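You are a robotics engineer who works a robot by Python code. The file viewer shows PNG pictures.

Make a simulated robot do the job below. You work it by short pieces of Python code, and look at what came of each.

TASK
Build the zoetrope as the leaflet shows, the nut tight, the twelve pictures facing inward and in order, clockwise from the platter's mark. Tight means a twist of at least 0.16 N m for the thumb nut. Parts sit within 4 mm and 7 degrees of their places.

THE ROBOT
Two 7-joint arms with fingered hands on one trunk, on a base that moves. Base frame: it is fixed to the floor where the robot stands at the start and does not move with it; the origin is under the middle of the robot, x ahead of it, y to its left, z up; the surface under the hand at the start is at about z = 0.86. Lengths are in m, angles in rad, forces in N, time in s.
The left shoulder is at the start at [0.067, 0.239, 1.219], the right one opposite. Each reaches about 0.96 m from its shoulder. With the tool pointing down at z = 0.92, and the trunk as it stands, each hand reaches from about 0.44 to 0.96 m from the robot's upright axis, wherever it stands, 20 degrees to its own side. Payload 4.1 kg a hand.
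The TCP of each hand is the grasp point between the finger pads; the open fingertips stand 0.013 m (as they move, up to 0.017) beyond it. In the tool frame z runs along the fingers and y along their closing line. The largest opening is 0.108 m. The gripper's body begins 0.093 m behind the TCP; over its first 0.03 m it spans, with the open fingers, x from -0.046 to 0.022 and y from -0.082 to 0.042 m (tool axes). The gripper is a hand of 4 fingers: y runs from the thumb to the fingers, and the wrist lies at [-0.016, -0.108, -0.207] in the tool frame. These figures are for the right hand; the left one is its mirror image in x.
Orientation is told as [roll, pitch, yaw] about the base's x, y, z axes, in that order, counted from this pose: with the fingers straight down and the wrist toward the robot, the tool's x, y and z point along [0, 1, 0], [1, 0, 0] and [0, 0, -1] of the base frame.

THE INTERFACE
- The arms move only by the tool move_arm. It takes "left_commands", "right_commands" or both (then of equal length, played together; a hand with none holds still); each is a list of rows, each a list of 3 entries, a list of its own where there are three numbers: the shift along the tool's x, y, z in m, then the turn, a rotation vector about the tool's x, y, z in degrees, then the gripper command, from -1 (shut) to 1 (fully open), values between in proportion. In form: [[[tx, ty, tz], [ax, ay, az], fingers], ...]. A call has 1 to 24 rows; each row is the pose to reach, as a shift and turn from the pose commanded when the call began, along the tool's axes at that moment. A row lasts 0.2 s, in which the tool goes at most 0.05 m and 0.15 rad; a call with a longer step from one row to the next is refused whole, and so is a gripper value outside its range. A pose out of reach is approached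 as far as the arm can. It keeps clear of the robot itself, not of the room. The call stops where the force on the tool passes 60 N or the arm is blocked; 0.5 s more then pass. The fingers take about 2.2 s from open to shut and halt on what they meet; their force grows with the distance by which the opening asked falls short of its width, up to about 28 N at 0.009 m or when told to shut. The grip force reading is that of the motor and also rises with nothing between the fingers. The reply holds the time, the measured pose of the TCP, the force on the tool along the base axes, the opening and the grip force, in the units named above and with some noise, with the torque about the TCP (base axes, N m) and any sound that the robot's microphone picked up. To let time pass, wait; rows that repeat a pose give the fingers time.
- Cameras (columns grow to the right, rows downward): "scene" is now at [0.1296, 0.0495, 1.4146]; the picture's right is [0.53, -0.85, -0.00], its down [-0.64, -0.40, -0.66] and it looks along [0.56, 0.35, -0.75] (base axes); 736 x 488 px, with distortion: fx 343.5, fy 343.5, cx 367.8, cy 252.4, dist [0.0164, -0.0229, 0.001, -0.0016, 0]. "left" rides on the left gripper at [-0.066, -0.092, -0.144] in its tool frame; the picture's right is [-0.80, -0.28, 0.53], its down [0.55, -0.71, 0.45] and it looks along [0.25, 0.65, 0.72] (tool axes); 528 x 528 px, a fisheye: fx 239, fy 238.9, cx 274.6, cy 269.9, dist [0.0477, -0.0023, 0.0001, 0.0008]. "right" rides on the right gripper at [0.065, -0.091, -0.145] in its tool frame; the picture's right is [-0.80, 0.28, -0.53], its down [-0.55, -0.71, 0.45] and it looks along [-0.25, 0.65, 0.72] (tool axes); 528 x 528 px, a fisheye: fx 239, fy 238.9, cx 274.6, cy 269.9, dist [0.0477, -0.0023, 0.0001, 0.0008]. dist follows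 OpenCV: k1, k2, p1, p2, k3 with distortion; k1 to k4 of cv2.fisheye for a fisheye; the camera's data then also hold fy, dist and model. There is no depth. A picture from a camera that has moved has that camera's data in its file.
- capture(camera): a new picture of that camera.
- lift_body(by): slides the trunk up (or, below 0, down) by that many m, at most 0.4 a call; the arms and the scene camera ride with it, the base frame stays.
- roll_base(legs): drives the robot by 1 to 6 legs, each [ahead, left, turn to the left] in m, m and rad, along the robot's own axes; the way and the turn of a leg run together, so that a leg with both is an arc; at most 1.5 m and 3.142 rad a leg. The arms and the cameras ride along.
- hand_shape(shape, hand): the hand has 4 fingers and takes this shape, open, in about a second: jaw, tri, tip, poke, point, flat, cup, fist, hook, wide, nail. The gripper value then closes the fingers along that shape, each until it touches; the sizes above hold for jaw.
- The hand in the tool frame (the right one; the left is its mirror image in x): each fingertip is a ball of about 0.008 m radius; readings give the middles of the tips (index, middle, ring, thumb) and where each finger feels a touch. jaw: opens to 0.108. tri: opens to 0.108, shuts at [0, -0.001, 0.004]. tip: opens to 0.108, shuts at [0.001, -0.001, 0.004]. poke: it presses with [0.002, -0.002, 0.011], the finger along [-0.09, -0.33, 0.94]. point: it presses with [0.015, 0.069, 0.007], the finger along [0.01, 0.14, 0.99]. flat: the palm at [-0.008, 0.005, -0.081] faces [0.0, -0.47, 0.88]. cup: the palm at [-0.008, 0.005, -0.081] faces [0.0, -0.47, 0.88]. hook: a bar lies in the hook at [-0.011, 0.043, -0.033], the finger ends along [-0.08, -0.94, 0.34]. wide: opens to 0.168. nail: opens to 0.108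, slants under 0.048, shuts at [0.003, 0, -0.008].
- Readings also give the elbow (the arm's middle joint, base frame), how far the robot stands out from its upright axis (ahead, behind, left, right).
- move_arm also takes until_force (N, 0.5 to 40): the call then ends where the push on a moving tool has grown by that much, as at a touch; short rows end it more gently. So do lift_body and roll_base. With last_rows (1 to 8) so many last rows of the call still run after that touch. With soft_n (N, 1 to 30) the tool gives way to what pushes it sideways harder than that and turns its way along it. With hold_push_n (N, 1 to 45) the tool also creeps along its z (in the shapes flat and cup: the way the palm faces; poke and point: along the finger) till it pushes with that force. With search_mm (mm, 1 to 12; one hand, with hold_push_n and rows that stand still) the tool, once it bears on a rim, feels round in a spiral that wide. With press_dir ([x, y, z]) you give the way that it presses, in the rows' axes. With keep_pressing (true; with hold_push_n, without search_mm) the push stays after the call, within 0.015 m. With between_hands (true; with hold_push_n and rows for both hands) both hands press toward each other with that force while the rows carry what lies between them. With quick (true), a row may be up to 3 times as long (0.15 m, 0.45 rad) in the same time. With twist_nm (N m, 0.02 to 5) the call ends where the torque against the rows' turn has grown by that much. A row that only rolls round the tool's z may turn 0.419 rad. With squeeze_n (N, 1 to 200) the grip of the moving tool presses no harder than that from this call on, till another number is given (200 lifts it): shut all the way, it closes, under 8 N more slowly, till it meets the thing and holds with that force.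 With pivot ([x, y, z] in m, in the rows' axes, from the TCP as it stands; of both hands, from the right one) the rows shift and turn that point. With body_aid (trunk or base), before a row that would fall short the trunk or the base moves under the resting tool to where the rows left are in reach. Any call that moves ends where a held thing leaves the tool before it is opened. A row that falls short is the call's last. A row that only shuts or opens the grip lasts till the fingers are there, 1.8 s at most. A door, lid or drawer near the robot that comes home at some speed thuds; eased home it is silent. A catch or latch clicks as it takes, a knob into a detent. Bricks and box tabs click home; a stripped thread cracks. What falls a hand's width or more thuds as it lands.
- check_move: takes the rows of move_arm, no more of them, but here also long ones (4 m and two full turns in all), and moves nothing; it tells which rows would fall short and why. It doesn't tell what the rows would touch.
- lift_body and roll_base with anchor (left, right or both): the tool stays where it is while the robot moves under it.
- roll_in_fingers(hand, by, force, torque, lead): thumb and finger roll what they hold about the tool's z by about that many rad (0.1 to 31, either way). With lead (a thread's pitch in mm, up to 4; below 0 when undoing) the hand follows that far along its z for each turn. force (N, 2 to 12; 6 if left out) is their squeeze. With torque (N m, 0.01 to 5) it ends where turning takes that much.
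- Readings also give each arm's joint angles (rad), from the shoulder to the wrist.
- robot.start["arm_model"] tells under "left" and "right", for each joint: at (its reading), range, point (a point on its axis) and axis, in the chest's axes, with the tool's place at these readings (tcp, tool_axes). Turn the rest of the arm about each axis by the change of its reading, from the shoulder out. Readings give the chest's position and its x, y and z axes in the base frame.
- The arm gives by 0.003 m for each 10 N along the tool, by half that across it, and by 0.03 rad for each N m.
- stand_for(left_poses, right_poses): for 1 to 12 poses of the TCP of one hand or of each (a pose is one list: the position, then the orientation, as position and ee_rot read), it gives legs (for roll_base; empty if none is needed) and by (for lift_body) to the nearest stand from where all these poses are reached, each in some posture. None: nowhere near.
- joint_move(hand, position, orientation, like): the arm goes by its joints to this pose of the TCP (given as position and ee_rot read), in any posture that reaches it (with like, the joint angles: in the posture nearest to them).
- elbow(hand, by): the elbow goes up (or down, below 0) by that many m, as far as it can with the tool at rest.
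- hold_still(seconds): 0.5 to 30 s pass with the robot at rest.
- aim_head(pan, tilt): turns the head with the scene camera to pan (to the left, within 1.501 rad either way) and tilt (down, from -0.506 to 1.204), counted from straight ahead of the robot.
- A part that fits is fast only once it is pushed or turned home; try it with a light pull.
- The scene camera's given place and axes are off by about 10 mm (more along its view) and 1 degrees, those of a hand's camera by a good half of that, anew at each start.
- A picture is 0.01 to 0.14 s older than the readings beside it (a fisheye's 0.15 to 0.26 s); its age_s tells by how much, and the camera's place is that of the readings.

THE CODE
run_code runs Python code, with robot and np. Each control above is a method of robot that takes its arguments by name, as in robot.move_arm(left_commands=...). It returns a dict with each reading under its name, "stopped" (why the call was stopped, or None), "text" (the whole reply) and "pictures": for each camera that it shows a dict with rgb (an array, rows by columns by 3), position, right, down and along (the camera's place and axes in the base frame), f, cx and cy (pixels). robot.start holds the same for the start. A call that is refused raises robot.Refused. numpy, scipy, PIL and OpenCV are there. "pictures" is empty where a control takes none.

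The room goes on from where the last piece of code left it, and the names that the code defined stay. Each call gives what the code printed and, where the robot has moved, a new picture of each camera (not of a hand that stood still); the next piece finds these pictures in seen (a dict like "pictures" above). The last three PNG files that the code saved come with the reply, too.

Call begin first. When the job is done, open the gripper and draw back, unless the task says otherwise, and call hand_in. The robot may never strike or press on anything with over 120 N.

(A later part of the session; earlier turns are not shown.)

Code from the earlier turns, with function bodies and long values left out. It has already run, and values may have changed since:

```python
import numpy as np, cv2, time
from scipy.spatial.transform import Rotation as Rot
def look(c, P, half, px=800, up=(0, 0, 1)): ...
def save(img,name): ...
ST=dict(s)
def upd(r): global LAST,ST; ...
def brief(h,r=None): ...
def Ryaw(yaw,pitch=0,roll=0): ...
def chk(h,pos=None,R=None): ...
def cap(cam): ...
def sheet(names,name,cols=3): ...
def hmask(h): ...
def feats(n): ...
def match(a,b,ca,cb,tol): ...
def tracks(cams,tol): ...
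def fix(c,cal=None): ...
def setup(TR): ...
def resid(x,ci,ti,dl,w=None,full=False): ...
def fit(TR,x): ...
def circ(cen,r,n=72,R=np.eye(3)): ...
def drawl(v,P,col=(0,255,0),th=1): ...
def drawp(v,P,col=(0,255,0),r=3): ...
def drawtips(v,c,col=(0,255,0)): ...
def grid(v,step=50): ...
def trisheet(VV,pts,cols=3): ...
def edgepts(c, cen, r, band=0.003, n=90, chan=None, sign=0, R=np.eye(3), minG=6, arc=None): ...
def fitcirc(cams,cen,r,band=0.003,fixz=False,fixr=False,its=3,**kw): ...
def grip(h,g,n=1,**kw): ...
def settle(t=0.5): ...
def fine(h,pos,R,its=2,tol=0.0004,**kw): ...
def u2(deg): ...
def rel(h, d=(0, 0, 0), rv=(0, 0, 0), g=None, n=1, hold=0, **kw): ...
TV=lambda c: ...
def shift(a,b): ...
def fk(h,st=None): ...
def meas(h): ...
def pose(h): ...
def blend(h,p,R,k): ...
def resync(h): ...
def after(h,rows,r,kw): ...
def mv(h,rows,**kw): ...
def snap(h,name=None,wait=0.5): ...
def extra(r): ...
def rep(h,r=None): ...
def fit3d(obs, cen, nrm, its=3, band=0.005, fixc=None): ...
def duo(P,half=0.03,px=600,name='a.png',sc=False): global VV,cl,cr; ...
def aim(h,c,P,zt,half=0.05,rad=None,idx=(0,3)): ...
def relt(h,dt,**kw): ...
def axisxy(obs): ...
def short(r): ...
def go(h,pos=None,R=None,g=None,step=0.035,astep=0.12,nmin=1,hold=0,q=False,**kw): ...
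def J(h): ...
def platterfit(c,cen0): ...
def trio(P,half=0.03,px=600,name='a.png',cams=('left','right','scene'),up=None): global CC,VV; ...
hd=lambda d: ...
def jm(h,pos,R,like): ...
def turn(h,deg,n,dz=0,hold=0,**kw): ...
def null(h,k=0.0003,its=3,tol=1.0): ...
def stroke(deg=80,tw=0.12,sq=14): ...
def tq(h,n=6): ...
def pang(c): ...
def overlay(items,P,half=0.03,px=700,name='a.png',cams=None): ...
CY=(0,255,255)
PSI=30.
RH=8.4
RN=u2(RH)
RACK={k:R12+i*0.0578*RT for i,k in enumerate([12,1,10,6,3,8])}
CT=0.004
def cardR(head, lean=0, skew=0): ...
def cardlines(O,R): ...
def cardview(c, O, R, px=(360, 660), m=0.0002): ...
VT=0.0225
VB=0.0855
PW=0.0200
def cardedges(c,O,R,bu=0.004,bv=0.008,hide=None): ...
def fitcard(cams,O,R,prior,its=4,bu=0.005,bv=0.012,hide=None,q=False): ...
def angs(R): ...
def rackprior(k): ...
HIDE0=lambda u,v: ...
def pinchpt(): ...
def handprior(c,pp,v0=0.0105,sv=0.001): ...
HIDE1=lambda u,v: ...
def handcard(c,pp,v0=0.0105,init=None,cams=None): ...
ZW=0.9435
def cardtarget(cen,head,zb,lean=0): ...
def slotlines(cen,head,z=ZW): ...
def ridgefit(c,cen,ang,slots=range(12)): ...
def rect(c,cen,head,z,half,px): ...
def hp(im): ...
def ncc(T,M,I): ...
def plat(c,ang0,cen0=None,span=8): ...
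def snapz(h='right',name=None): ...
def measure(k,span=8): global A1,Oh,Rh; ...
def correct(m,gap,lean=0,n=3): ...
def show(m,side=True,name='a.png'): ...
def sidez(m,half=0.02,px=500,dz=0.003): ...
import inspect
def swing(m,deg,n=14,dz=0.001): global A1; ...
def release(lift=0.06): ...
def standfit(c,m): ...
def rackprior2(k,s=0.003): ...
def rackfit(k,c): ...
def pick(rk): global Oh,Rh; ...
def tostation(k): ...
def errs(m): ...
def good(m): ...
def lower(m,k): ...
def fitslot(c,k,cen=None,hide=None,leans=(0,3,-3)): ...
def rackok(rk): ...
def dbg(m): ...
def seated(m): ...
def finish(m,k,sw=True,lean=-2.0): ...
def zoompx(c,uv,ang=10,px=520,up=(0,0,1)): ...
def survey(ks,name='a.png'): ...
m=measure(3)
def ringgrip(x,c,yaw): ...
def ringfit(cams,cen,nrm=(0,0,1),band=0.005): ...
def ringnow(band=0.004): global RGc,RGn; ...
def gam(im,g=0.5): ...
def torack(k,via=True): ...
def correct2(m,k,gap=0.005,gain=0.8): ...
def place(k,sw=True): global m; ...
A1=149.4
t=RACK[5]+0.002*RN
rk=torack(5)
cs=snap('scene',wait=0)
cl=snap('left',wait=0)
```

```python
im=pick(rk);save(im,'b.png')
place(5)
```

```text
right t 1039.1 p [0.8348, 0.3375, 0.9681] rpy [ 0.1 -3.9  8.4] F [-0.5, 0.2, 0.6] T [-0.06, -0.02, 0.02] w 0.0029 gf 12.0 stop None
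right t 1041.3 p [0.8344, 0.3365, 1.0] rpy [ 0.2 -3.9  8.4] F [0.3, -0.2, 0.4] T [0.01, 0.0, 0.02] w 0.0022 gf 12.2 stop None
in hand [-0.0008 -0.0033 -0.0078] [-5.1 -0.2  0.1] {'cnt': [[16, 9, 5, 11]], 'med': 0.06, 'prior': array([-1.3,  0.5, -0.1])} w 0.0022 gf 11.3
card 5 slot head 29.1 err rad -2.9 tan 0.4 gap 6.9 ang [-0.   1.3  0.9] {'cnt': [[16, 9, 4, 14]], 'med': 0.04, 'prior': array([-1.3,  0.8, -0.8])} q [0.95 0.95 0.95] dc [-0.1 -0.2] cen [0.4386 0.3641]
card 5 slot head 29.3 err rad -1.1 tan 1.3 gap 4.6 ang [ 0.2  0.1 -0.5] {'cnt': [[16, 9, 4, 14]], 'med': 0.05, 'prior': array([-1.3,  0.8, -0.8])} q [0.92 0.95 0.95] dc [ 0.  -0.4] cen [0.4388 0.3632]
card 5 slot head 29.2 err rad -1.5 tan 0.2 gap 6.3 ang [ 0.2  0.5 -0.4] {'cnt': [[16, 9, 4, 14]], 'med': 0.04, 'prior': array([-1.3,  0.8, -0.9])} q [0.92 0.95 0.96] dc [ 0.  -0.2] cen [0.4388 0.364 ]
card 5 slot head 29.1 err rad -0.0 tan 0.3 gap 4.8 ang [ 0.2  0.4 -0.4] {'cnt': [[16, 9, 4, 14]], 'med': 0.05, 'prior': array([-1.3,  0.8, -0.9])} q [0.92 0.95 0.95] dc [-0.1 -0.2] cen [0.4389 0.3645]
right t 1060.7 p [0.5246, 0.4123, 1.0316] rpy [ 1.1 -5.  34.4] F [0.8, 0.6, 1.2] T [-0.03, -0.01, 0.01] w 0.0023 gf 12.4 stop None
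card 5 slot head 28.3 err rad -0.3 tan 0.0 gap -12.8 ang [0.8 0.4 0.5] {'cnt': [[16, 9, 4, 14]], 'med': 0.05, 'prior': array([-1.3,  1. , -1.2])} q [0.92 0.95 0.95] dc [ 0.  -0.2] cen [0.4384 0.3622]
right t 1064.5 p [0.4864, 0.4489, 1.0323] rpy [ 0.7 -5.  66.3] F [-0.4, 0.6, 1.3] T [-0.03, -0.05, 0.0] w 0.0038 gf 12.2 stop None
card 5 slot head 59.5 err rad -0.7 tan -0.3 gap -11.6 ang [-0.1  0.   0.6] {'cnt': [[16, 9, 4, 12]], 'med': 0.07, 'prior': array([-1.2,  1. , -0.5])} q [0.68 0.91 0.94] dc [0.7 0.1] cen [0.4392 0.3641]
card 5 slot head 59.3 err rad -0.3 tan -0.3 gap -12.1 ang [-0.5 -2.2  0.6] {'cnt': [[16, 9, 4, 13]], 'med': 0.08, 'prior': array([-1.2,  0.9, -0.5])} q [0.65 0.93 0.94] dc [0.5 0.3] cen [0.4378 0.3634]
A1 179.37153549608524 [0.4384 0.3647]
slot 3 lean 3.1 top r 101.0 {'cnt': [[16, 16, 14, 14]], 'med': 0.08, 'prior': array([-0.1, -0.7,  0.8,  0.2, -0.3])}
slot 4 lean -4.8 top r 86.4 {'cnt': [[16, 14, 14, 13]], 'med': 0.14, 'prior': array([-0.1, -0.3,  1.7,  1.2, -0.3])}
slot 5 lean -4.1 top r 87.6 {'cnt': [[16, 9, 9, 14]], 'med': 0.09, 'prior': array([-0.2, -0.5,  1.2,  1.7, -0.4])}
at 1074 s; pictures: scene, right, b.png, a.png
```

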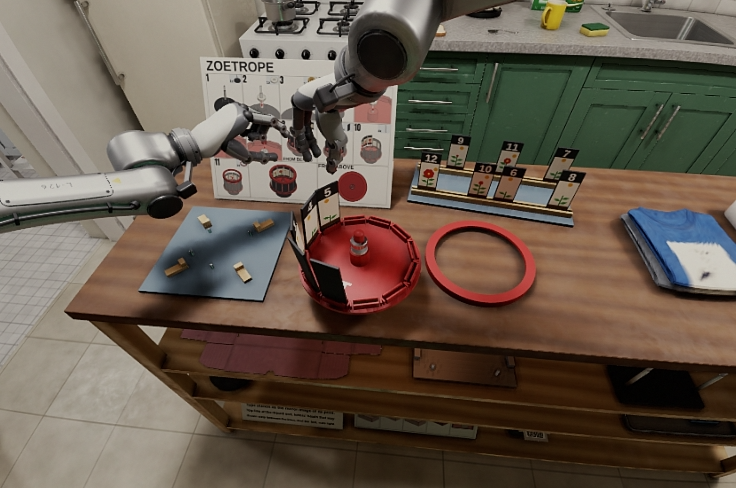

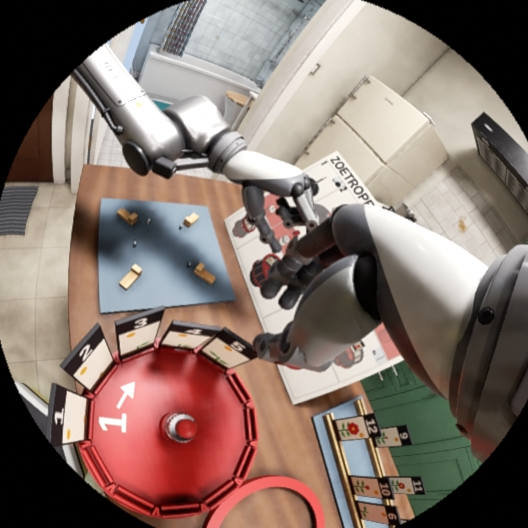

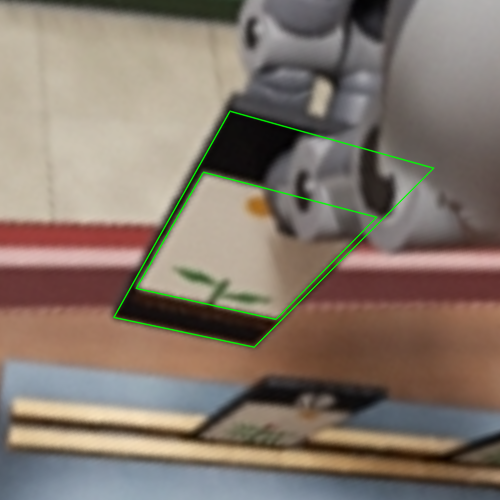

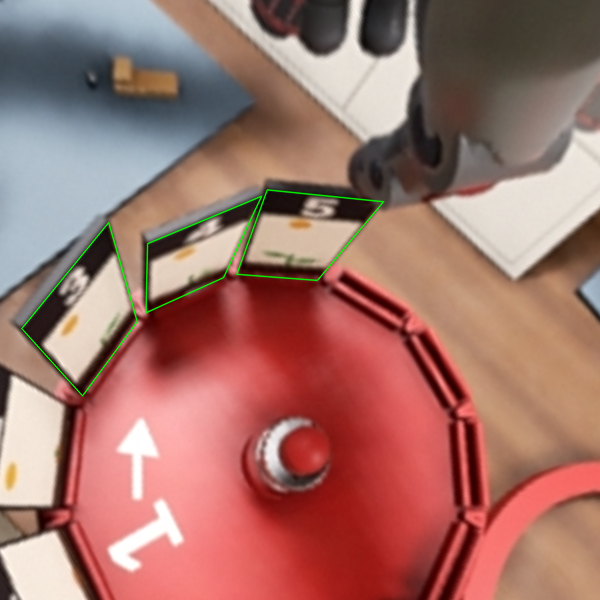

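```python
def finish(m,k,sw=True,lean=-2.0):
    global A1
    if sw:
        swing(m,(PSI+30*k)-A1)
        m=measure(k)
    h=m['h']
    for it in range(2):
        ln=angs(m['R'])[1];d=np.radians(lean-ln)*0.097
        if it and abs(ln-lean)<0.6: break
        rel('right',d*u2(h)*(0.9 if it==0 else 0.7)+[0,0,-0.001*(it==0 and sw)],n=2);m=measure(k)
    for g in(-0.95,-0.85,-0.7): grip('right',g,1);settle(0.5)
    grip('right',-0.45,1)
    rel('right',[0,0,0.025],n=2);rel('right',[0,0,0.035],n=1)
    c=snapz();pl=plat(c,A1);cen=0.5*(pl['cn']+pl['cm']);print('A1',pl['am'],cen,pl['q'])
    if pl['q'][2]>0.8: A1=pl['am']
    v=look(c,m['S']+[0,0,ZW+0.04]-0.03*u2(h),0.13,500,up=u2(h))
    for j in range(max(1,k-2),k+1):
        O,R=fitslot(c,j,cen,hide=HIDE0 if j==k else None,leans=(0,3,-3,6,-6));drawl(v,cardlines(O,R)[0])
    return v['rgb']
def place(k,sw=True,pre=[]):
    global m
    m=tostation(k)
    for i in range(5):
        if m['pl']['q'][2]<0.85 or m['pl']['q'][0]<0.8 or m['info']['med']>0.2: show(m);print('BAD MEASURE');return False
        if good(m): break
        m=correct2(m,k)
    if not good(m): show(m);print('NOT ALIGNED');return False
    m=lower(m,k)
    if not seated(m): show(m);print('NOT SEATED');return False
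    sheet(pre+[finish(m,k,sw,lean=-2.0)],'a.png',3);return True
def docard(k,sw=True):
    global rk
    rk=torack(k)
    if not rackok(rk): sheet([rk['v']],'a.png',1);print('RACK FIT BAD');return False
    im=pick(rk)
    return place(k,sw,[rk['v'],im])
A1=179.4
print(docard(6))
```

```text
rack 6 dO n,t,z [-4.8 -0.6  0.5] ang [ 8.5 -3.6  0. ] {'cnt': [[16, 5, 8, 14]], 'med': 0.08, 'prior': array([-0.1,  0.4,  0.3,  1. ])}
right t 1083.2 p [0.7624, 0.149, 0.969] rpy [ 0.  -4.1  8.2] F [1.0, -0.7, 0.0] T [0.02, -0.01, 0.02] w 0.0005 gf 12.0 stop None
right t 1084.9 p [0.7631, 0.1498, 0.9976] rpy [ 0.  -4.1  8.2] F [-0.3, 0.0, 0.0] T [-0.02, 0.03, 0.0] w 0.0 gf 11.6 stop None
in hand [ 0.0001 -0.003  -0.0071] [ 2.5 -0.1 -0.7] {'cnt': [[16, 9, 5, 14]], 'med': 0.08, 'prior': array([-0.3, -0.3, -0. ])} w 0.0002 gf 11.9
card 6 slot head 29.3 err rad -3.1 tan -0.7 gap 6.9 ang [0.8 0.9 0.3] {'cnt': [[16, 9, 5, 14]], 'med': 0.05, 'prior': array([ 0.3,  0.3, -0.5])} q [0.96 0.96 0.96] dc [-0.2 -0.2] cen [0.4385 0.364 ]
card 6 slot head 29.4 err rad -3.1 tan -0.6 gap 5.4 ang [1.8 2.  0.8] {'cnt': [[16, 9, 5, 14]], 'med': 0.07, 'prior': array([ 0.3, -0. , -0.3])} q [0.96 0.96 0.96] dc [-0.1 -0.2] cen [0.4376 0.3639]
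card 6 slot head 29.3 err rad 2.0 tan 1.9 gap 4.9 ang [-0.5 -0.8 -1. ] {'cnt': [[16, 9, 5, 14]], 'med': 0.17, 'prior': array([-0. ,  0.3, -1.2])} q [0.94 0.96 0.96] dc [-0.2 -0. ] cen [0.4383 0.3646]
card 6 slot head 29.4 err rad 0.1 tan 0.5 gap 4.2 ang [ 0.  -0.7 -0.7] {'cnt': [[16, 9, 5, 14]], 'med': 0.06, 'prior': array([-0. ,  0.2, -0.5])} q [0.94 0.96 0.96] dc [-0.2 -0.2] cen [0.4383 0.3651]
right t 1103.4 p [0.5239, 0.4123, 1.0396] rpy [-1.  -5.3 25.5] F [-0.6, 0.3, 0.6] T [0.0, 0.0, 0.02] w 0.0022 gf 12.2 stop stopped in row 9 (right hand): the force on the tool changed by as much as was asked; the commanded pose now lies on the row's line, as far along as the tool got
card 6 slot head 25.6 err rad -0.6 tan 11.4 gap -4.6 ang [ 3.9  0.2 -3.1] {'cnt': [[3, 0, 3, 12]], 'med': 0.08, 'prior': array([-0.5,  0.7, -0.6])} q [0.93 0.95 0.95] dc [0.3 0. ] cen [0.4383 0.3642]
NOT SEATED
False
at 1104 s; pictures: scene, right, a.png
```

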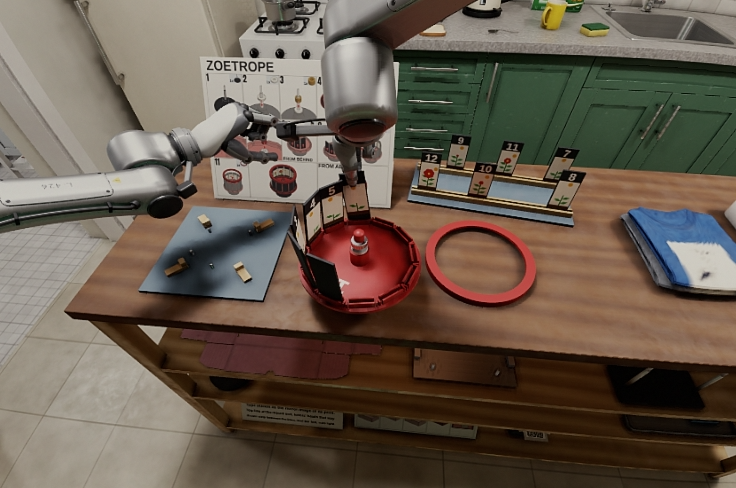

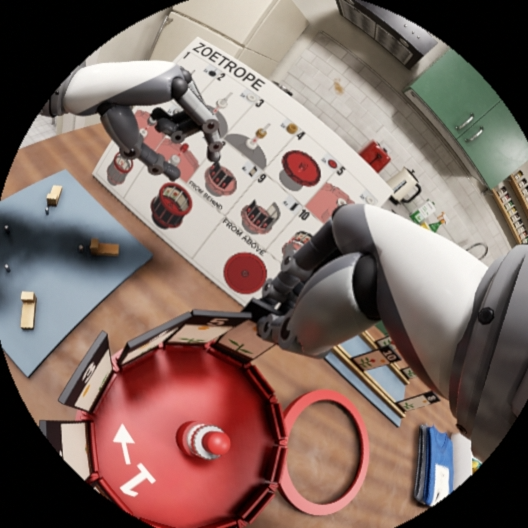

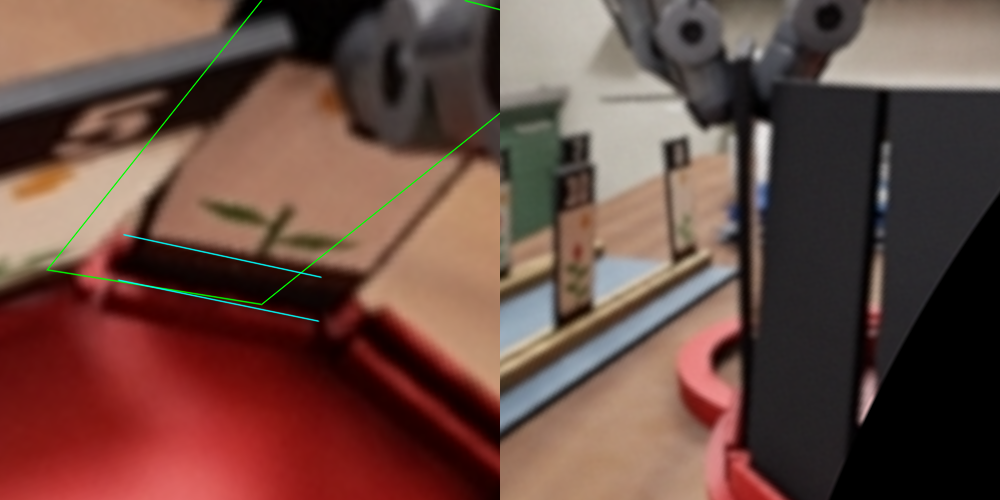

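```python
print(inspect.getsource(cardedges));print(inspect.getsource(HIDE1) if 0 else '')
c=snapz();cl=snap('left',wait=0);cs=snap('scene',wait=0);S=m['S']
sheet([gam(look(c,S+[0,0,ZW+0.03],0.055,750,up=u2(PSI))['rgb'],0.7),gam(look(cl,S+[0,0,ZW+0.045],0.065,750)['rgb'],0.7),gam(look(cs,S+[0,0,ZW+0.045],0.075,750)['rgb'],0.7),gam(look(cl,S+0.02*u2(120)+[0,0,ZW+0.005],0.02,750)['rgb'],0.7)],'a.png',2)
print(ST['right_fingertips'],ST.get('right_touch'),[ (k,v) for k,v in ST.items() if 'touch' in k])
```

```text
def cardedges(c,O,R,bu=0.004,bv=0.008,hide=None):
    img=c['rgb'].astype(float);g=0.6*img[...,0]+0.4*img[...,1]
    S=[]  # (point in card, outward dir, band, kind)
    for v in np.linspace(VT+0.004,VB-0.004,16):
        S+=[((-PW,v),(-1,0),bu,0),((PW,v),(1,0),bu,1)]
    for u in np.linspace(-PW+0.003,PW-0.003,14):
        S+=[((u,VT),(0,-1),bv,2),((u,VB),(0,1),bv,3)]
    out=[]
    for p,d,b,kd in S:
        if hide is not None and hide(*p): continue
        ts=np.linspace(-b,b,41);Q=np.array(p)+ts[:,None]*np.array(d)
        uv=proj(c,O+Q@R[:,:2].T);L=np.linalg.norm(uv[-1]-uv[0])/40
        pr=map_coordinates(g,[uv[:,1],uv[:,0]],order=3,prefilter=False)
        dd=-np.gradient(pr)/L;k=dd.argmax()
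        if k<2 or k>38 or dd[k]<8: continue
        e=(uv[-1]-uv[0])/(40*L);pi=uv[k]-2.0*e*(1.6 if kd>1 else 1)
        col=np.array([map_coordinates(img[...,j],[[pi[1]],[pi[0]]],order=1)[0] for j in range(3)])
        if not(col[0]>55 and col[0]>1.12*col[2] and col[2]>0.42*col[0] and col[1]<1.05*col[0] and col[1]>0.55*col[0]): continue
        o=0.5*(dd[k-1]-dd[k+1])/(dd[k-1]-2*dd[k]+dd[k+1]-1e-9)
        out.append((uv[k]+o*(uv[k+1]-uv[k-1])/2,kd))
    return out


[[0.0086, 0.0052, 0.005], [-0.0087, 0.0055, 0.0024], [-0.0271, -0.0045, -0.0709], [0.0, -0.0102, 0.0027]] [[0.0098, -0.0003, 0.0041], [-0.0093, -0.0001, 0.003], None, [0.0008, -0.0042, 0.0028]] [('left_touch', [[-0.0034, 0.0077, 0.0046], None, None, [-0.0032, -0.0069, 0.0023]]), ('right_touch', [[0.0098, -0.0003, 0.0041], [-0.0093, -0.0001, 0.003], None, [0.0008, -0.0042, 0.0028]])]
at 1104 s; pictures: scene, a.png
```

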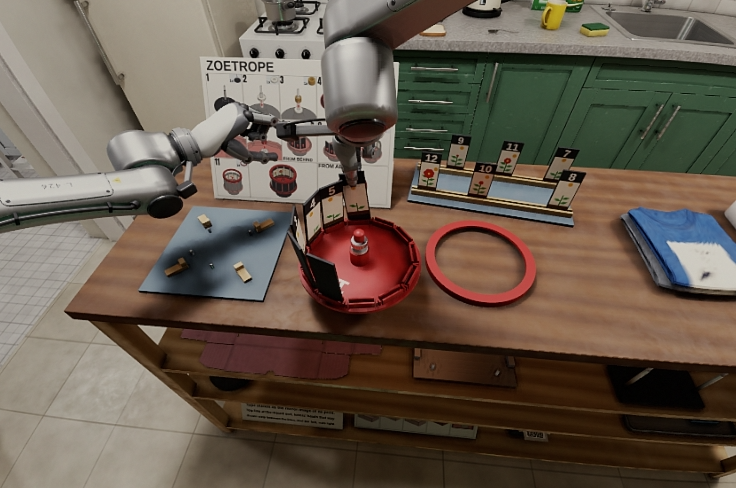

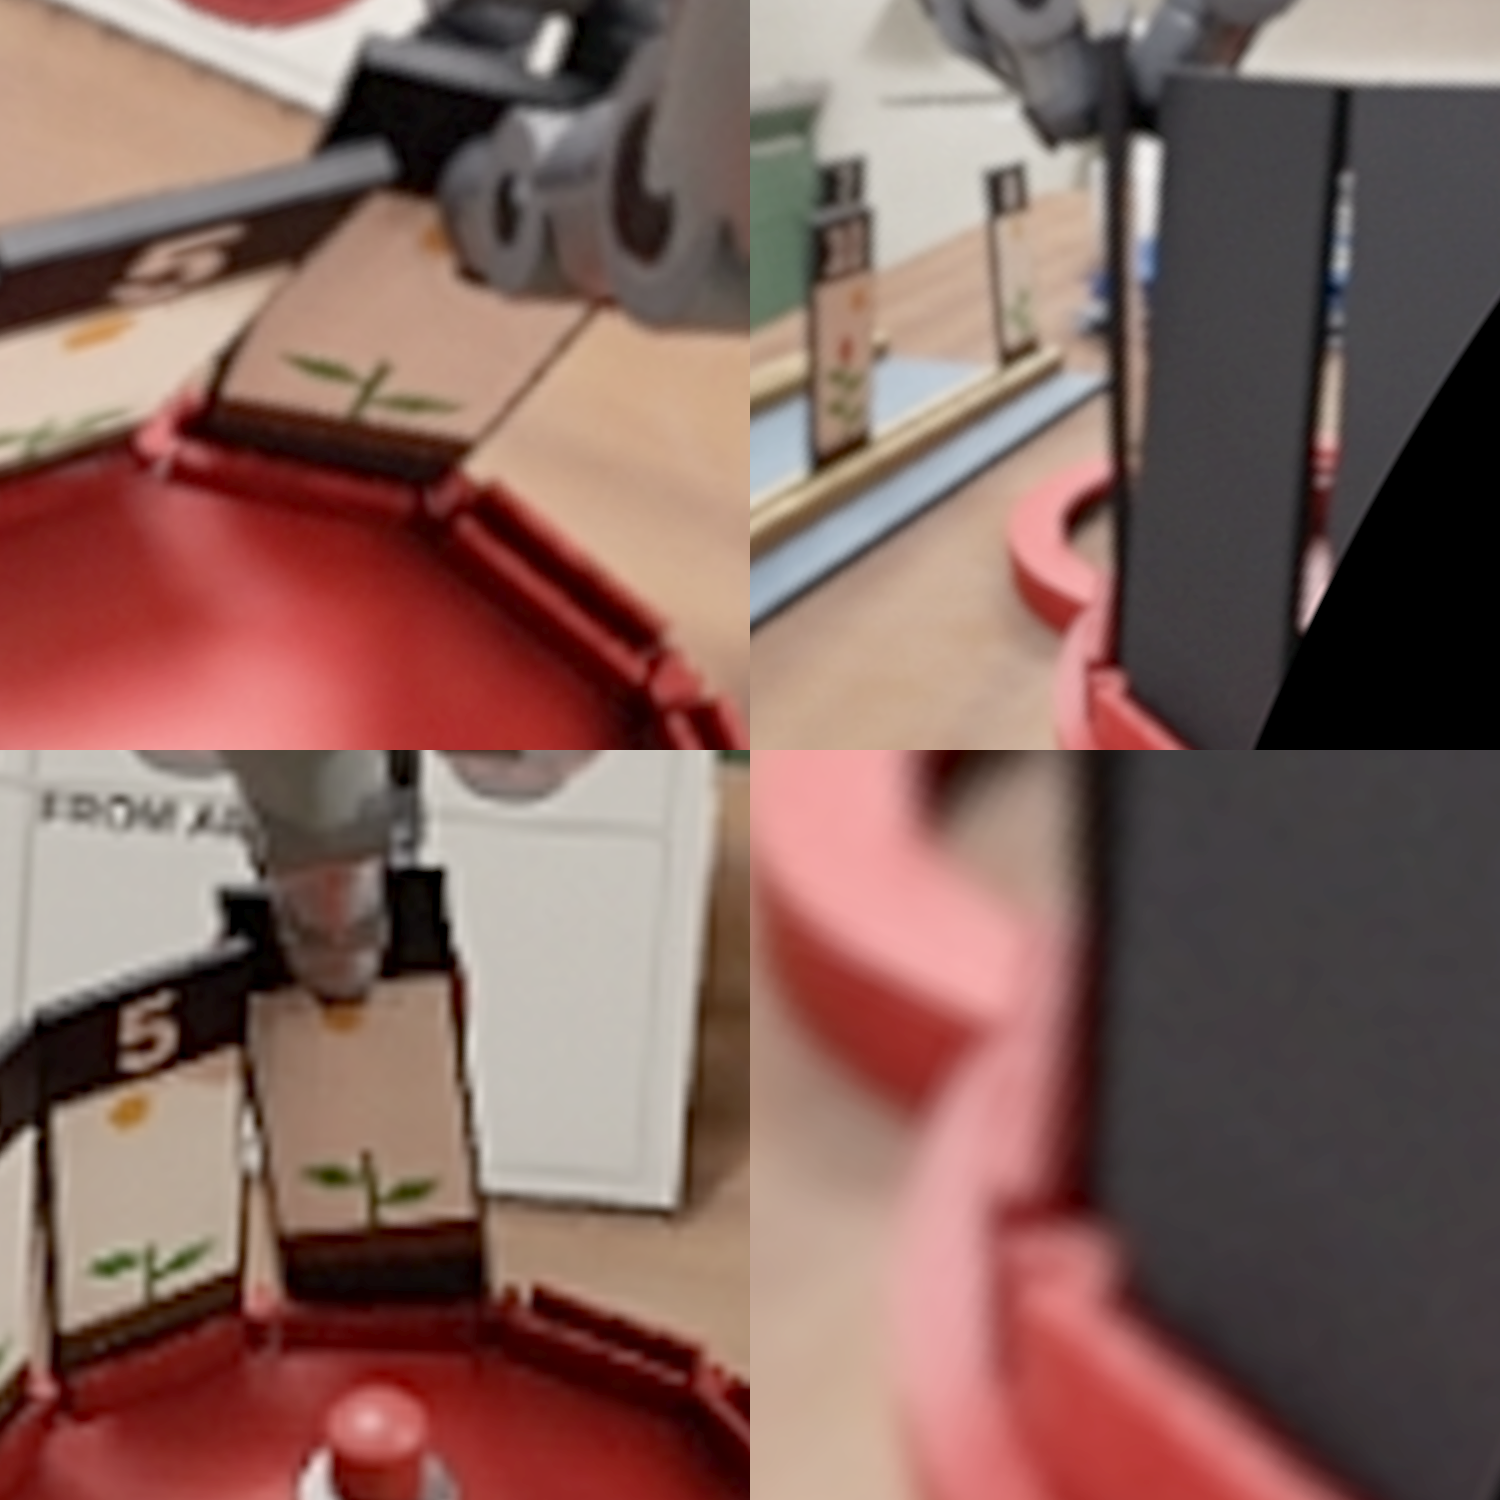

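```python
def handcard(c,pp,v0=0.0105,init=None,cams=None):
    P=c['tp']+c['tR']@pp;B=np.array([-c['tR'][:,0],c['tR'][:,2],c['tR'][:,1]]).T;best=None
    cand=[] if init is None else [c['tR']@init]
    cand+=[B@Rot.from_rotvec([np.radians(-ln),0,0]).as_matrix()@Rot.from_rotvec([0,0,np.radians(sk)]).as_matrix() for ln in(4,1,7) for sk in(0,-3,3,-6,6)]
    for R in cand:
        O=P-R@[0,v0,CT/2]
        try: O,R,info=fitcard(cams or [c],O,R,handprior(c,pp,v0),hide=HIDE1,its=3)
        except Exception as e: continue
        sc_=sum(info['cnt'][0])-20*info['med']-0.5*np.abs(info['prior']).sum()
        if best is None or sc_>best[0]: best=(sc_,O,R,info)
        if sc_>38: break
    return best[1:]
rel('right',[0,0,0.013],n=5);brief('right')
m=measure(6);show(m)
```

```text
right t 1105.9 p [0.5232, 0.4122, 1.0521] rpy [-1.  -5.3 25.5] F [0.3, -0.1, -0.4] T [-0.01, 0.02, 0.03] w 0.001 gf 11.8 stop None
card 6 slot head 27.5 err rad -0.6 tan -0.8 gap 7.8 ang [0.3 0.3 1.8] {'cnt': [[16, 9, 5, 14]], 'med': 0.16, 'prior': array([-0.6,  0.9, -1.6])} q [0.95 0.96 0.96] dc [ 0.  -0.1] cen [0.4385 0.3638]
at 1106 s; pictures: scene, right, a.png
```

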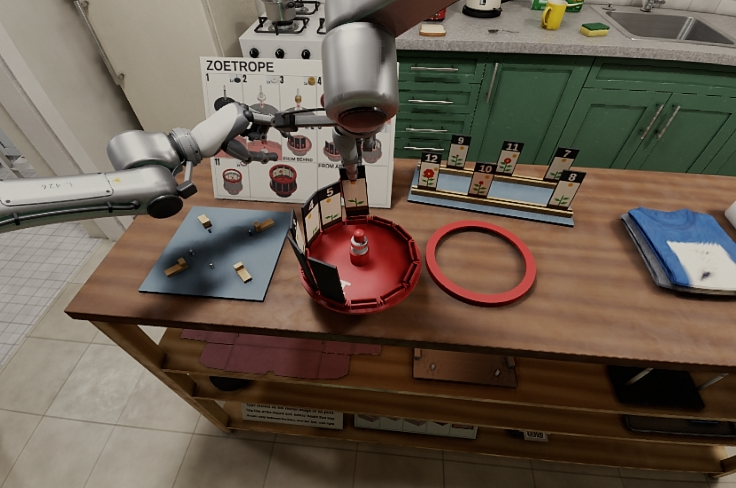

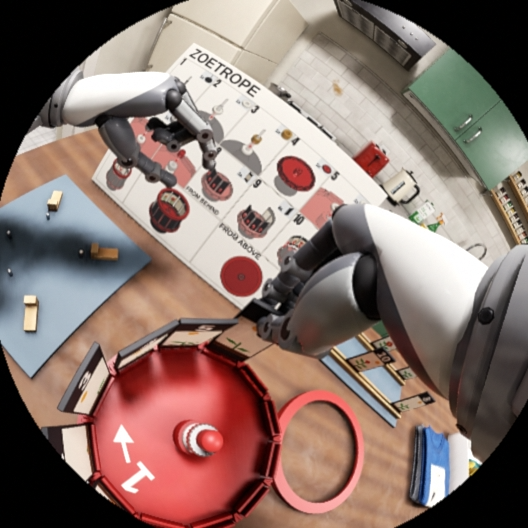

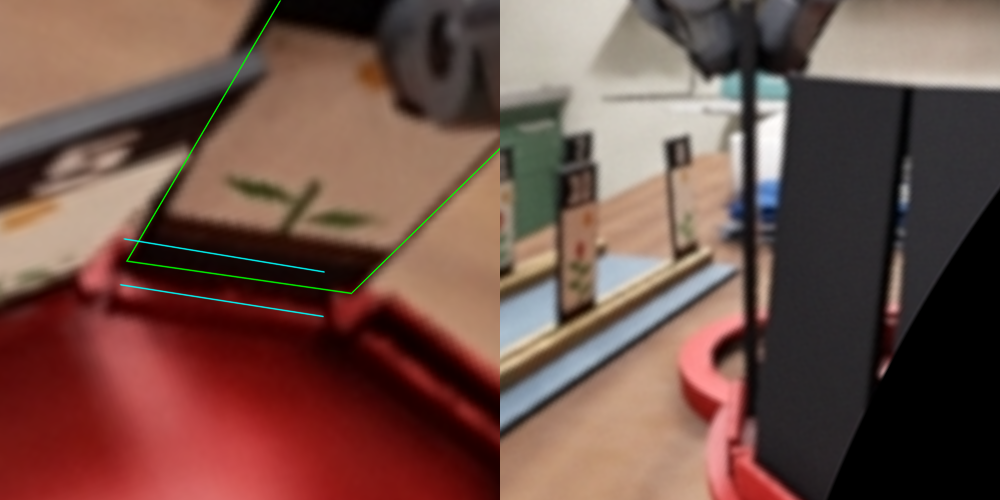

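```python
HIDE1_=HIDE1
print([v for v in np.linspace(VT+0.004,VB-0.004,16).round(3)],PW,VT,VB)
HIDE1=lambda u,v: HIDE1_(u,v) or (u<-PW+1e-4 and 0.030<v<0.078)
m=measure(6)
def show2(m):
    v=look(m['c'],m['S']+[0,0,ZW+0.03],0.055,800,up=u2(PSI));v['rgb']=gam(v['rgb'],0.7)
    for L_ in cardlines(m['O'],m['R']): drawl(v,L_)
    for L_ in slotlines(m['cen'],m['h']): drawl(v,L_,CY)
    cs=snap('scene',wait=0);v2=look(cs,m['S']+[0,0,ZW+0.045],0.075,800);v2['rgb']=gam(v2['rgb'],0.7)
    sheet([v['rgb'],v2['rgb']],'a.png',2)
show2(m)
```

```text
[np.float64(0.026), np.float64(0.03), np.float64(0.034), np.float64(0.038), np.float64(0.041), np.float64(0.045), np.float64(0.048), np.float64(0.052), np.float64(0.056), np.float64(0.06), np.float64(0.063), np.float64(0.067), np.float64(0.07), np.float64(0.074), np.float64(0.078), np.float64(0.082)] 0.02 0.0225 0.0855
card 6 slot head 27.4 err rad -0.3 tan -2.4 gap 7.9 ang [-1.  -0.1  3.4] {'cnt': [[2, 9, 5, 14]], 'med': 0.07, 'prior': array([ 0.5,  0.9, -1.4])} q [0.95 0.96 0.96] dc [ 0.  -0.1] cen [0.4386 0.3638]
at 1107 s; pictures: scene, a.png
```

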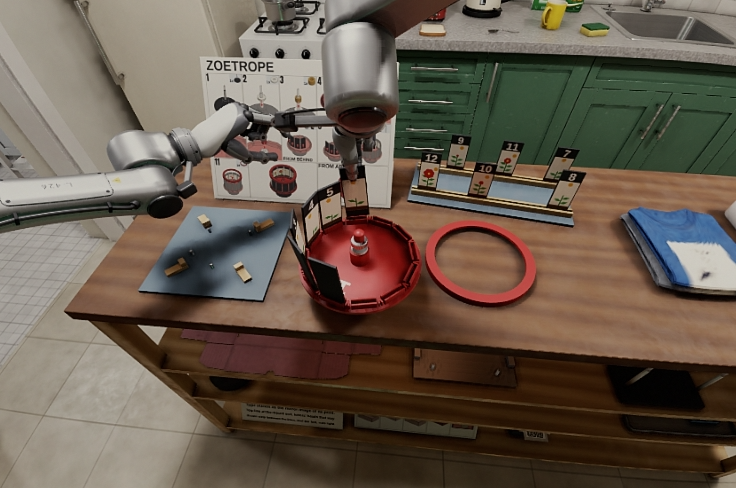

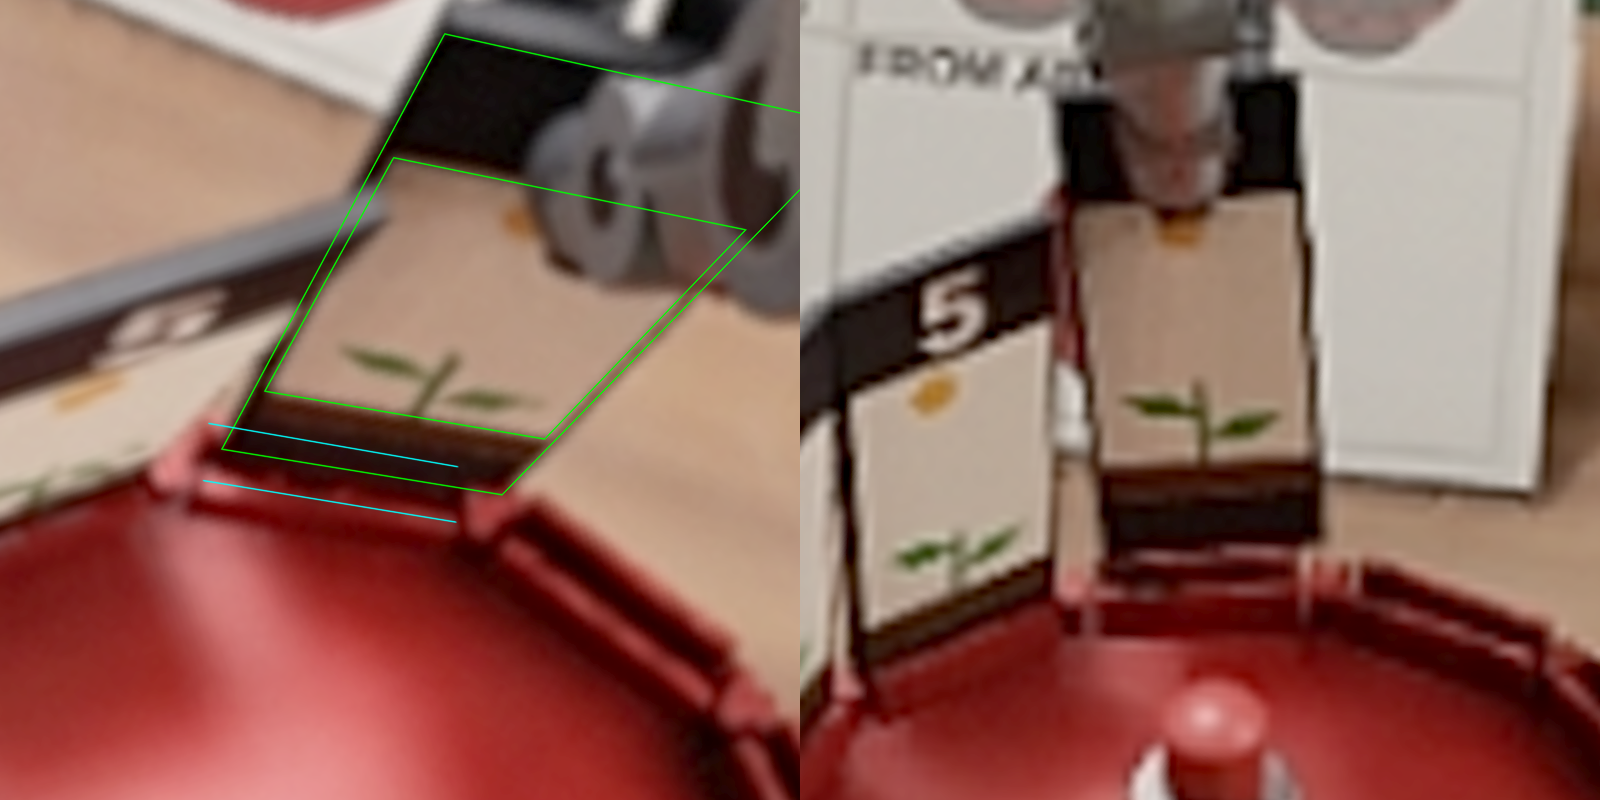

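```python
for i in range(5):
    if good(m): break
    m=correct2(m,6)
print(good(m));show2(m)
```

```text
card 6 slot head 27.2 err rad 2.0 tan 0.6 gap 5.6 ang [0.2 0.  0.2] {'cnt': [[2, 9, 5, 14]], 'med': 0.08, 'prior': array([ 0.6,  0.9, -1.4])} q [0.97 0.95 0.96] dc [ 0.1 -0.3] cen [0.4386 0.3643]
card 6 slot head 27.3 err rad -1.4 tan 1.1 gap 5.5 ang [ 0.3 -0.1  0.1] {'cnt': [[2, 9, 5, 14]], 'med': 0.07, 'prior': array([ 0.4,  0.9, -1.4])} q [0.96 0.95 0.95] dc [ 0.1 -0.2] cen [0.4376 0.3642]
card 6 slot head 27.4 err rad 0.6 tan 0.2 gap 4.5 ang [0.2 0.  0.3] {'cnt': [[2, 9, 5, 14]], 'med': 0.05, 'prior': array([ 0.6,  1. , -1.5])} q [0.97 0.95 0.96] dc [ 0.2 -0.3] cen [0.4374 0.3637]
True
at 1115 s; pictures: scene, right, a.png
```

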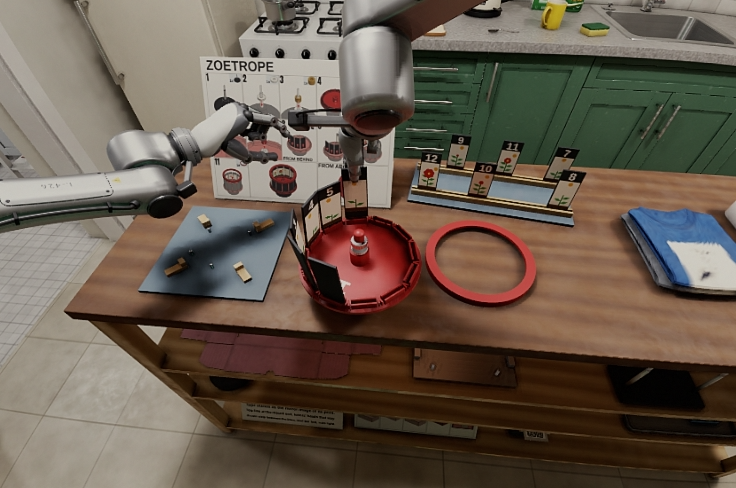

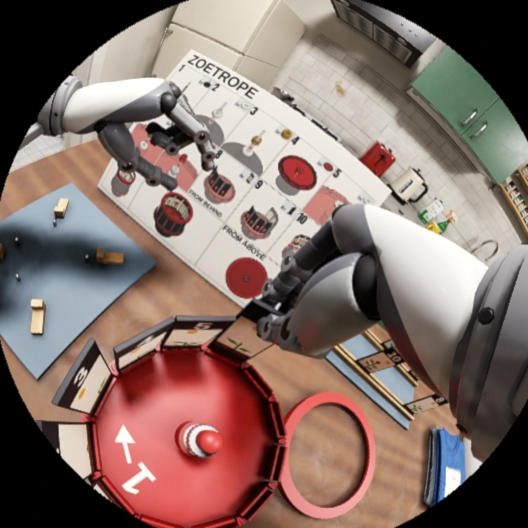

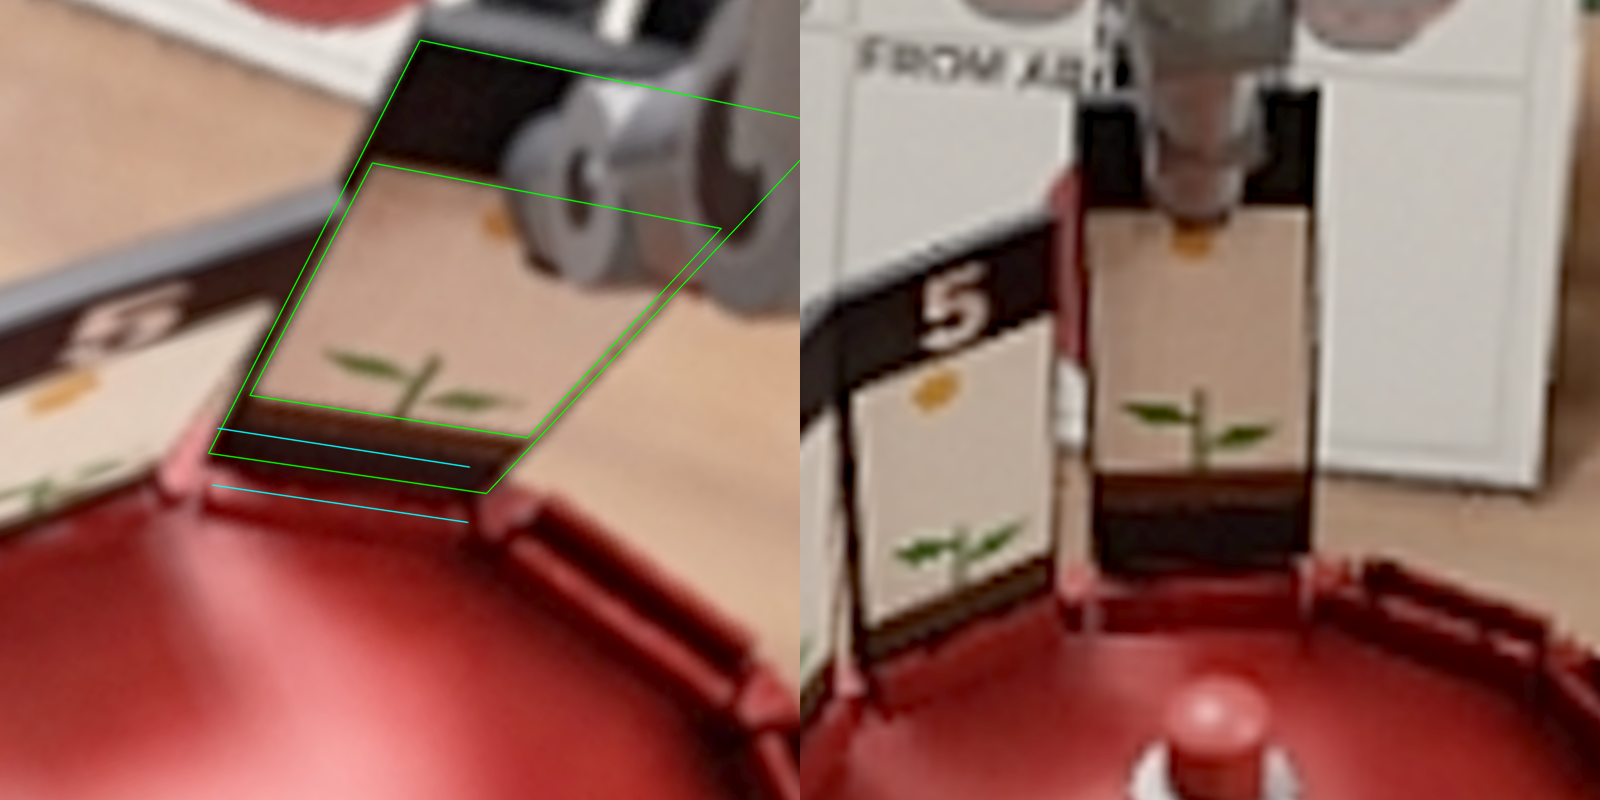

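```python
m=lower(m,6)
if seated(m): sheet([finish(m,6,True,lean=0.8)],'a.png',1)
else: show2(m)
HIDE1=HIDE1_
```

```text
right t 1117.7 p [0.5258, 0.4074, 1.0325] rpy [ 2.6 -5.2 26.2] F [0.1, 0.0, 2.5] T [-0.03, 0.03, 0.0] w 0.0008 gf 12.0 stop None
card 6 slot head 26.5 err rad 0.0 tan 0.4 gap -12.5 ang [0.7 0.3 0.3] {'cnt': [[2, 9, 5, 14]], 'med': 0.05, 'prior': array([ 0.4,  1. , -1.3])} q [0.97 0.94 0.95] dc [ 0.2 -0.1] cen [0.4368 0.3644]
right t 1122.3 p [0.4861, 0.4482, 1.0328] rpy [ 2.5 -5.2 59.4] F [0.4, 0.1, 1.0] T [-0.03, 0.01, 0.01] w 0.0008 gf 12.0 stop None
card 6 slot head 60.3 err rad -0.5 tan -0.4 gap -11.5 ang [-0.3 -0.3  0.8] {'cnt': [[2, 9, 5, 14]], 'med': 0.04, 'prior': array([ 0.6,  1. , -1. ])} q [0.66 0.9  0.96] dc [0.7 1. ] cen [0.4384 0.3646]
card 6 slot head 60.5 err rad -0.2 tan -0.0 gap -12.1 ang [-0.2  0.5  0.5] {'cnt': [[2, 9, 5, 14]], 'med': 0.06, 'prior': array([ 0.4,  0.9, -1. ])} q [0.67 0.91 0.96] dc [0.6 1. ] cen [0.4391 0.3643]
A1 210.80104504014793 [0.4378 0.3633] [0.72 0.96 0.96]
slot 4 lean -3.7 top r 87.9 {'cnt': [[16, 12, 7, 13]], 'med': 0.14, 'prior': array([ 0.2, -1.5,  0.2, -0.1, -2.6])}
slot 5 lean -4.6 top r 86.3 {'cnt': [[16, 10, 13, 12]], 'med': 0.15, 'prior': array([ 0.1, -1.3,  1. ,  0.8, -1.3])}
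slot 6 lean 1.7 top r 98.2 {'cnt': [[16, 9, 8, 13]], 'med': 0.08, 'prior': array([-0.3, -1.1,  1.1,  0.5,  0.8])}
at 1132 s; pictures: scene, right, a.png
```

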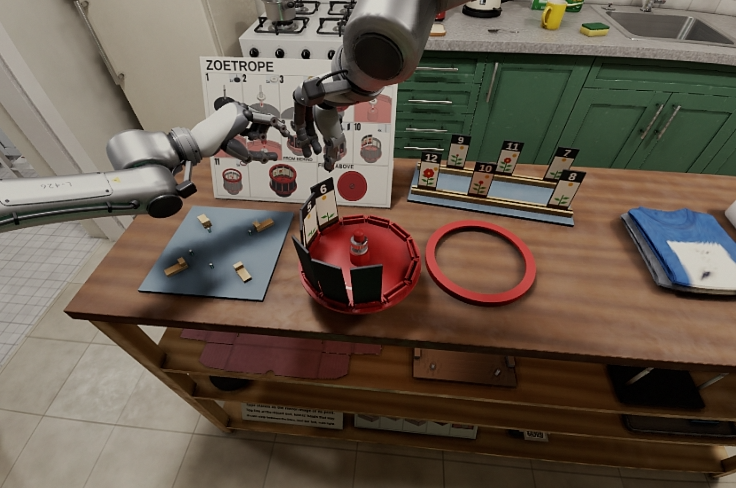

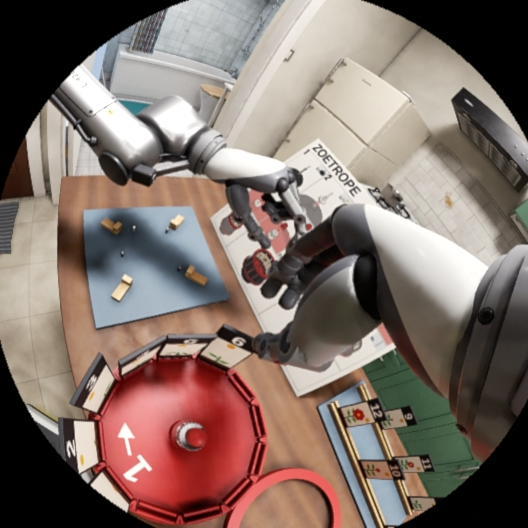

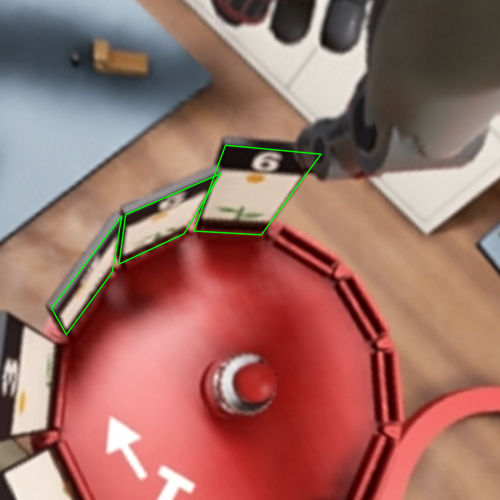

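```python
def place(k,sw=True,pre=[],lean=0.8):
    global m
    m=tostation(k)
    for i in range(6):
        if m['pl']['q'][2]<0.85 or m['pl']['q'][0]<0.8 or m['info']['med']>0.13: show2(m);print('BAD MEASURE');return False
        if good(m): break
        m=correct2(m,k)
    if not good(m): show2(m);print('NOT ALIGNED');return False
    m=lower(m,k)
    if not seated(m): show2(m);print('NOT SEATED');return False
    sheet(pre+[finish(m,k,sw,lean=lean)],'a.png',3);return True
t=RACK[7];chk('right',[t[0],t[1],0.9695],Ryaw(RH,-4))
print(docard(7))
```

```text
every row is in reach
right fingertips at the last pose, as now bent (base frame): [[0.893, 0.064, 0.966], [0.896, 0.045, 0.966], [0.864, 0.022, 1.028], [0.85, 0.046, 0.964]]
rack 7 dO n,t,z [-4.3  0.8  0.4] ang [ 8.8 -3.7  0. ] {'cnt': [[16, 8, 9, 14]], 'med': 0.07, 'prior': array([-0.3,  1.1,  0.1,  1.4])}
right t 1144.3 p [0.8773, 0.0487, 0.9701] rpy [ 0.1 -4.   8.7] F [-0.2, -1.1, 0.6] T [-0.03, 0.06, 0.07] w 0.0001 gf 11.7 stop None
right t 1145.8 p [0.8769, 0.0502, 1.0001] rpy [ 0.1 -4.   8.1] F [-0.3, 0.4, 0.1] T [-0.02, 0.02, 0.0] w 0.0001 gf 12.4 stop None
in hand [ 0.0008 -0.0026 -0.0073] [-6.8 -0.7 -0.8] {'cnt': [[16, 9, 5, 11]], 'med': 0.05, 'prior': array([-0. ,  0.1, -0.2])} w 0.0001 gf 12.0
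card 7 slot head 30.6 err rad 4.7 tan -2.6 gap 6.5 ang [-4.  -2.   1.6] {'cnt': [[16, 9, 5, 14]], 'med': 0.06, 'prior': array([ 0.6, -0.6, -0.1])} q [0.94 0.96 0.97] dc [ 0.4 -0.1] cen [0.4378 0.3642]
card 7 slot head 30.5 err rad -0.5 tan 2.3 gap 4.6 ang [ 1.   0.4 -1.3] {'cnt': [[16, 9, 5, 14]], 'med': 0.06, 'prior': array([ 0.4,  0.1, -0.5])} q [0.9  0.97 0.97] dc [ 0.1 -0.3] cen [0.4382 0.365 ]
card 7 slot head 30.6 err rad -1.3 tan 0.2 gap 5.5 ang [-0.5  0.3 -0.1] {'cnt': [[16, 9, 5, 14]], 'med': 0.04, 'prior': array([ 0.5, -0. , -0.4])} q [0.93 0.97 0.97] dc [ 0.3 -0.1] cen [0.4375 0.3634]
card 7 slot head 30.6 err rad -1.2 tan -0.9 gap 5.3 ang [-0.8 -0.1  0.5] {'cnt': [[16, 9, 5, 14]], 'med': 0.05, 'prior': array([ 0.5, -0.3, -0.2])} q [0.91 0.97 0.97] dc [ 0.2 -0.1] cen [0.4373 0.3635]
card 7 slot head 30.5 err rad 0.1 tan -0.3 gap 5.3 ang [-0.9  0.1  0. ] {'cnt': [[16, 9, 5, 14]], 'med': 0.05, 'prior': array([ 0.3, -0.1, -0.2])} q [0.92 0.96 0.97] dc [ 0.3 -0.1] cen [0.4386 0.3639]
right t 1168.5 p [0.5228, 0.4145, 1.0338] rpy [ 0.1 -1.5 40. ] F [0.7, 0.7, 2.5] T [-0.02, -0.01, 0.01] w 0.0 gf 11.8 stop None
card 7 slot head 30.4 err rad -0.2 tan 0.7 gap -12.2 ang [-0.4  0.7  0.4] {'cnt': [[16, 9, 5, 14]], 'med': 0.05, 'prior': array([ 0.4, -0.2, -0.1])} q [0.94 0.95 0.97] dc [0.5 0.2] cen [0.4377 0.3637]
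right t 1172.4 p [0.4874, 0.4475, 1.0322] rpy [-0.3 -1.3 70. ] F [0.6, 0.6, 2.8] T [0.03, 0.01, 0.02] w 0.0 gf 12.7 stop None
card 7 slot head 58.7 err rad -0.3 tan 0.9 gap -11.7 ang [0.3 0.2 0.9] {'cnt': [[16, 9, 5, 14]], 'med': 0.04, 'prior': array([0.6, 0. , 0.1])} q [0.71 0.92 0.96] dc [0.5 0.6] cen [0.4375 0.3633]
card 7 slot head 59.7 err rad -0.4 tan 0.8 gap -12.2 ang [-0.1  0.4  1.1] {'cnt': [[16, 9, 5, 14]], 'med': 0.05, 'prior': array([ 0.6,  0.2, -0. ])} q [0.68 0.92 0.96] dc [0.4 0.5] cen [0.4381 0.3648]
A1 239.17895817297335 [0.4376 0.3651] [0.72 0.94 0.96]
slot 5 lean -4.2 top r 87.5 {'cnt': [[16, 14, 14, 13]], 'med': 0.12, 'prior': array([ 0.2, -0.5,  0.6,  0.7, -0.5])}
slot 6 lean 6.8 top r 107.9 {'cnt': [[16, 16, 11, 11]], 'med': 0.09, 'prior': array([-0. , -1.1,  1.1,  1.2,  0.2])}
slot 7 lean 1.7 top r 98.7 {'cnt': [[16, 9, 9, 13]], 'med': 0.08, 'prior': array([ 0.1, -0.2,  1.8,  2.2, -0. ])}
True
at 1182 s; pictures: scene, right, a.png
```

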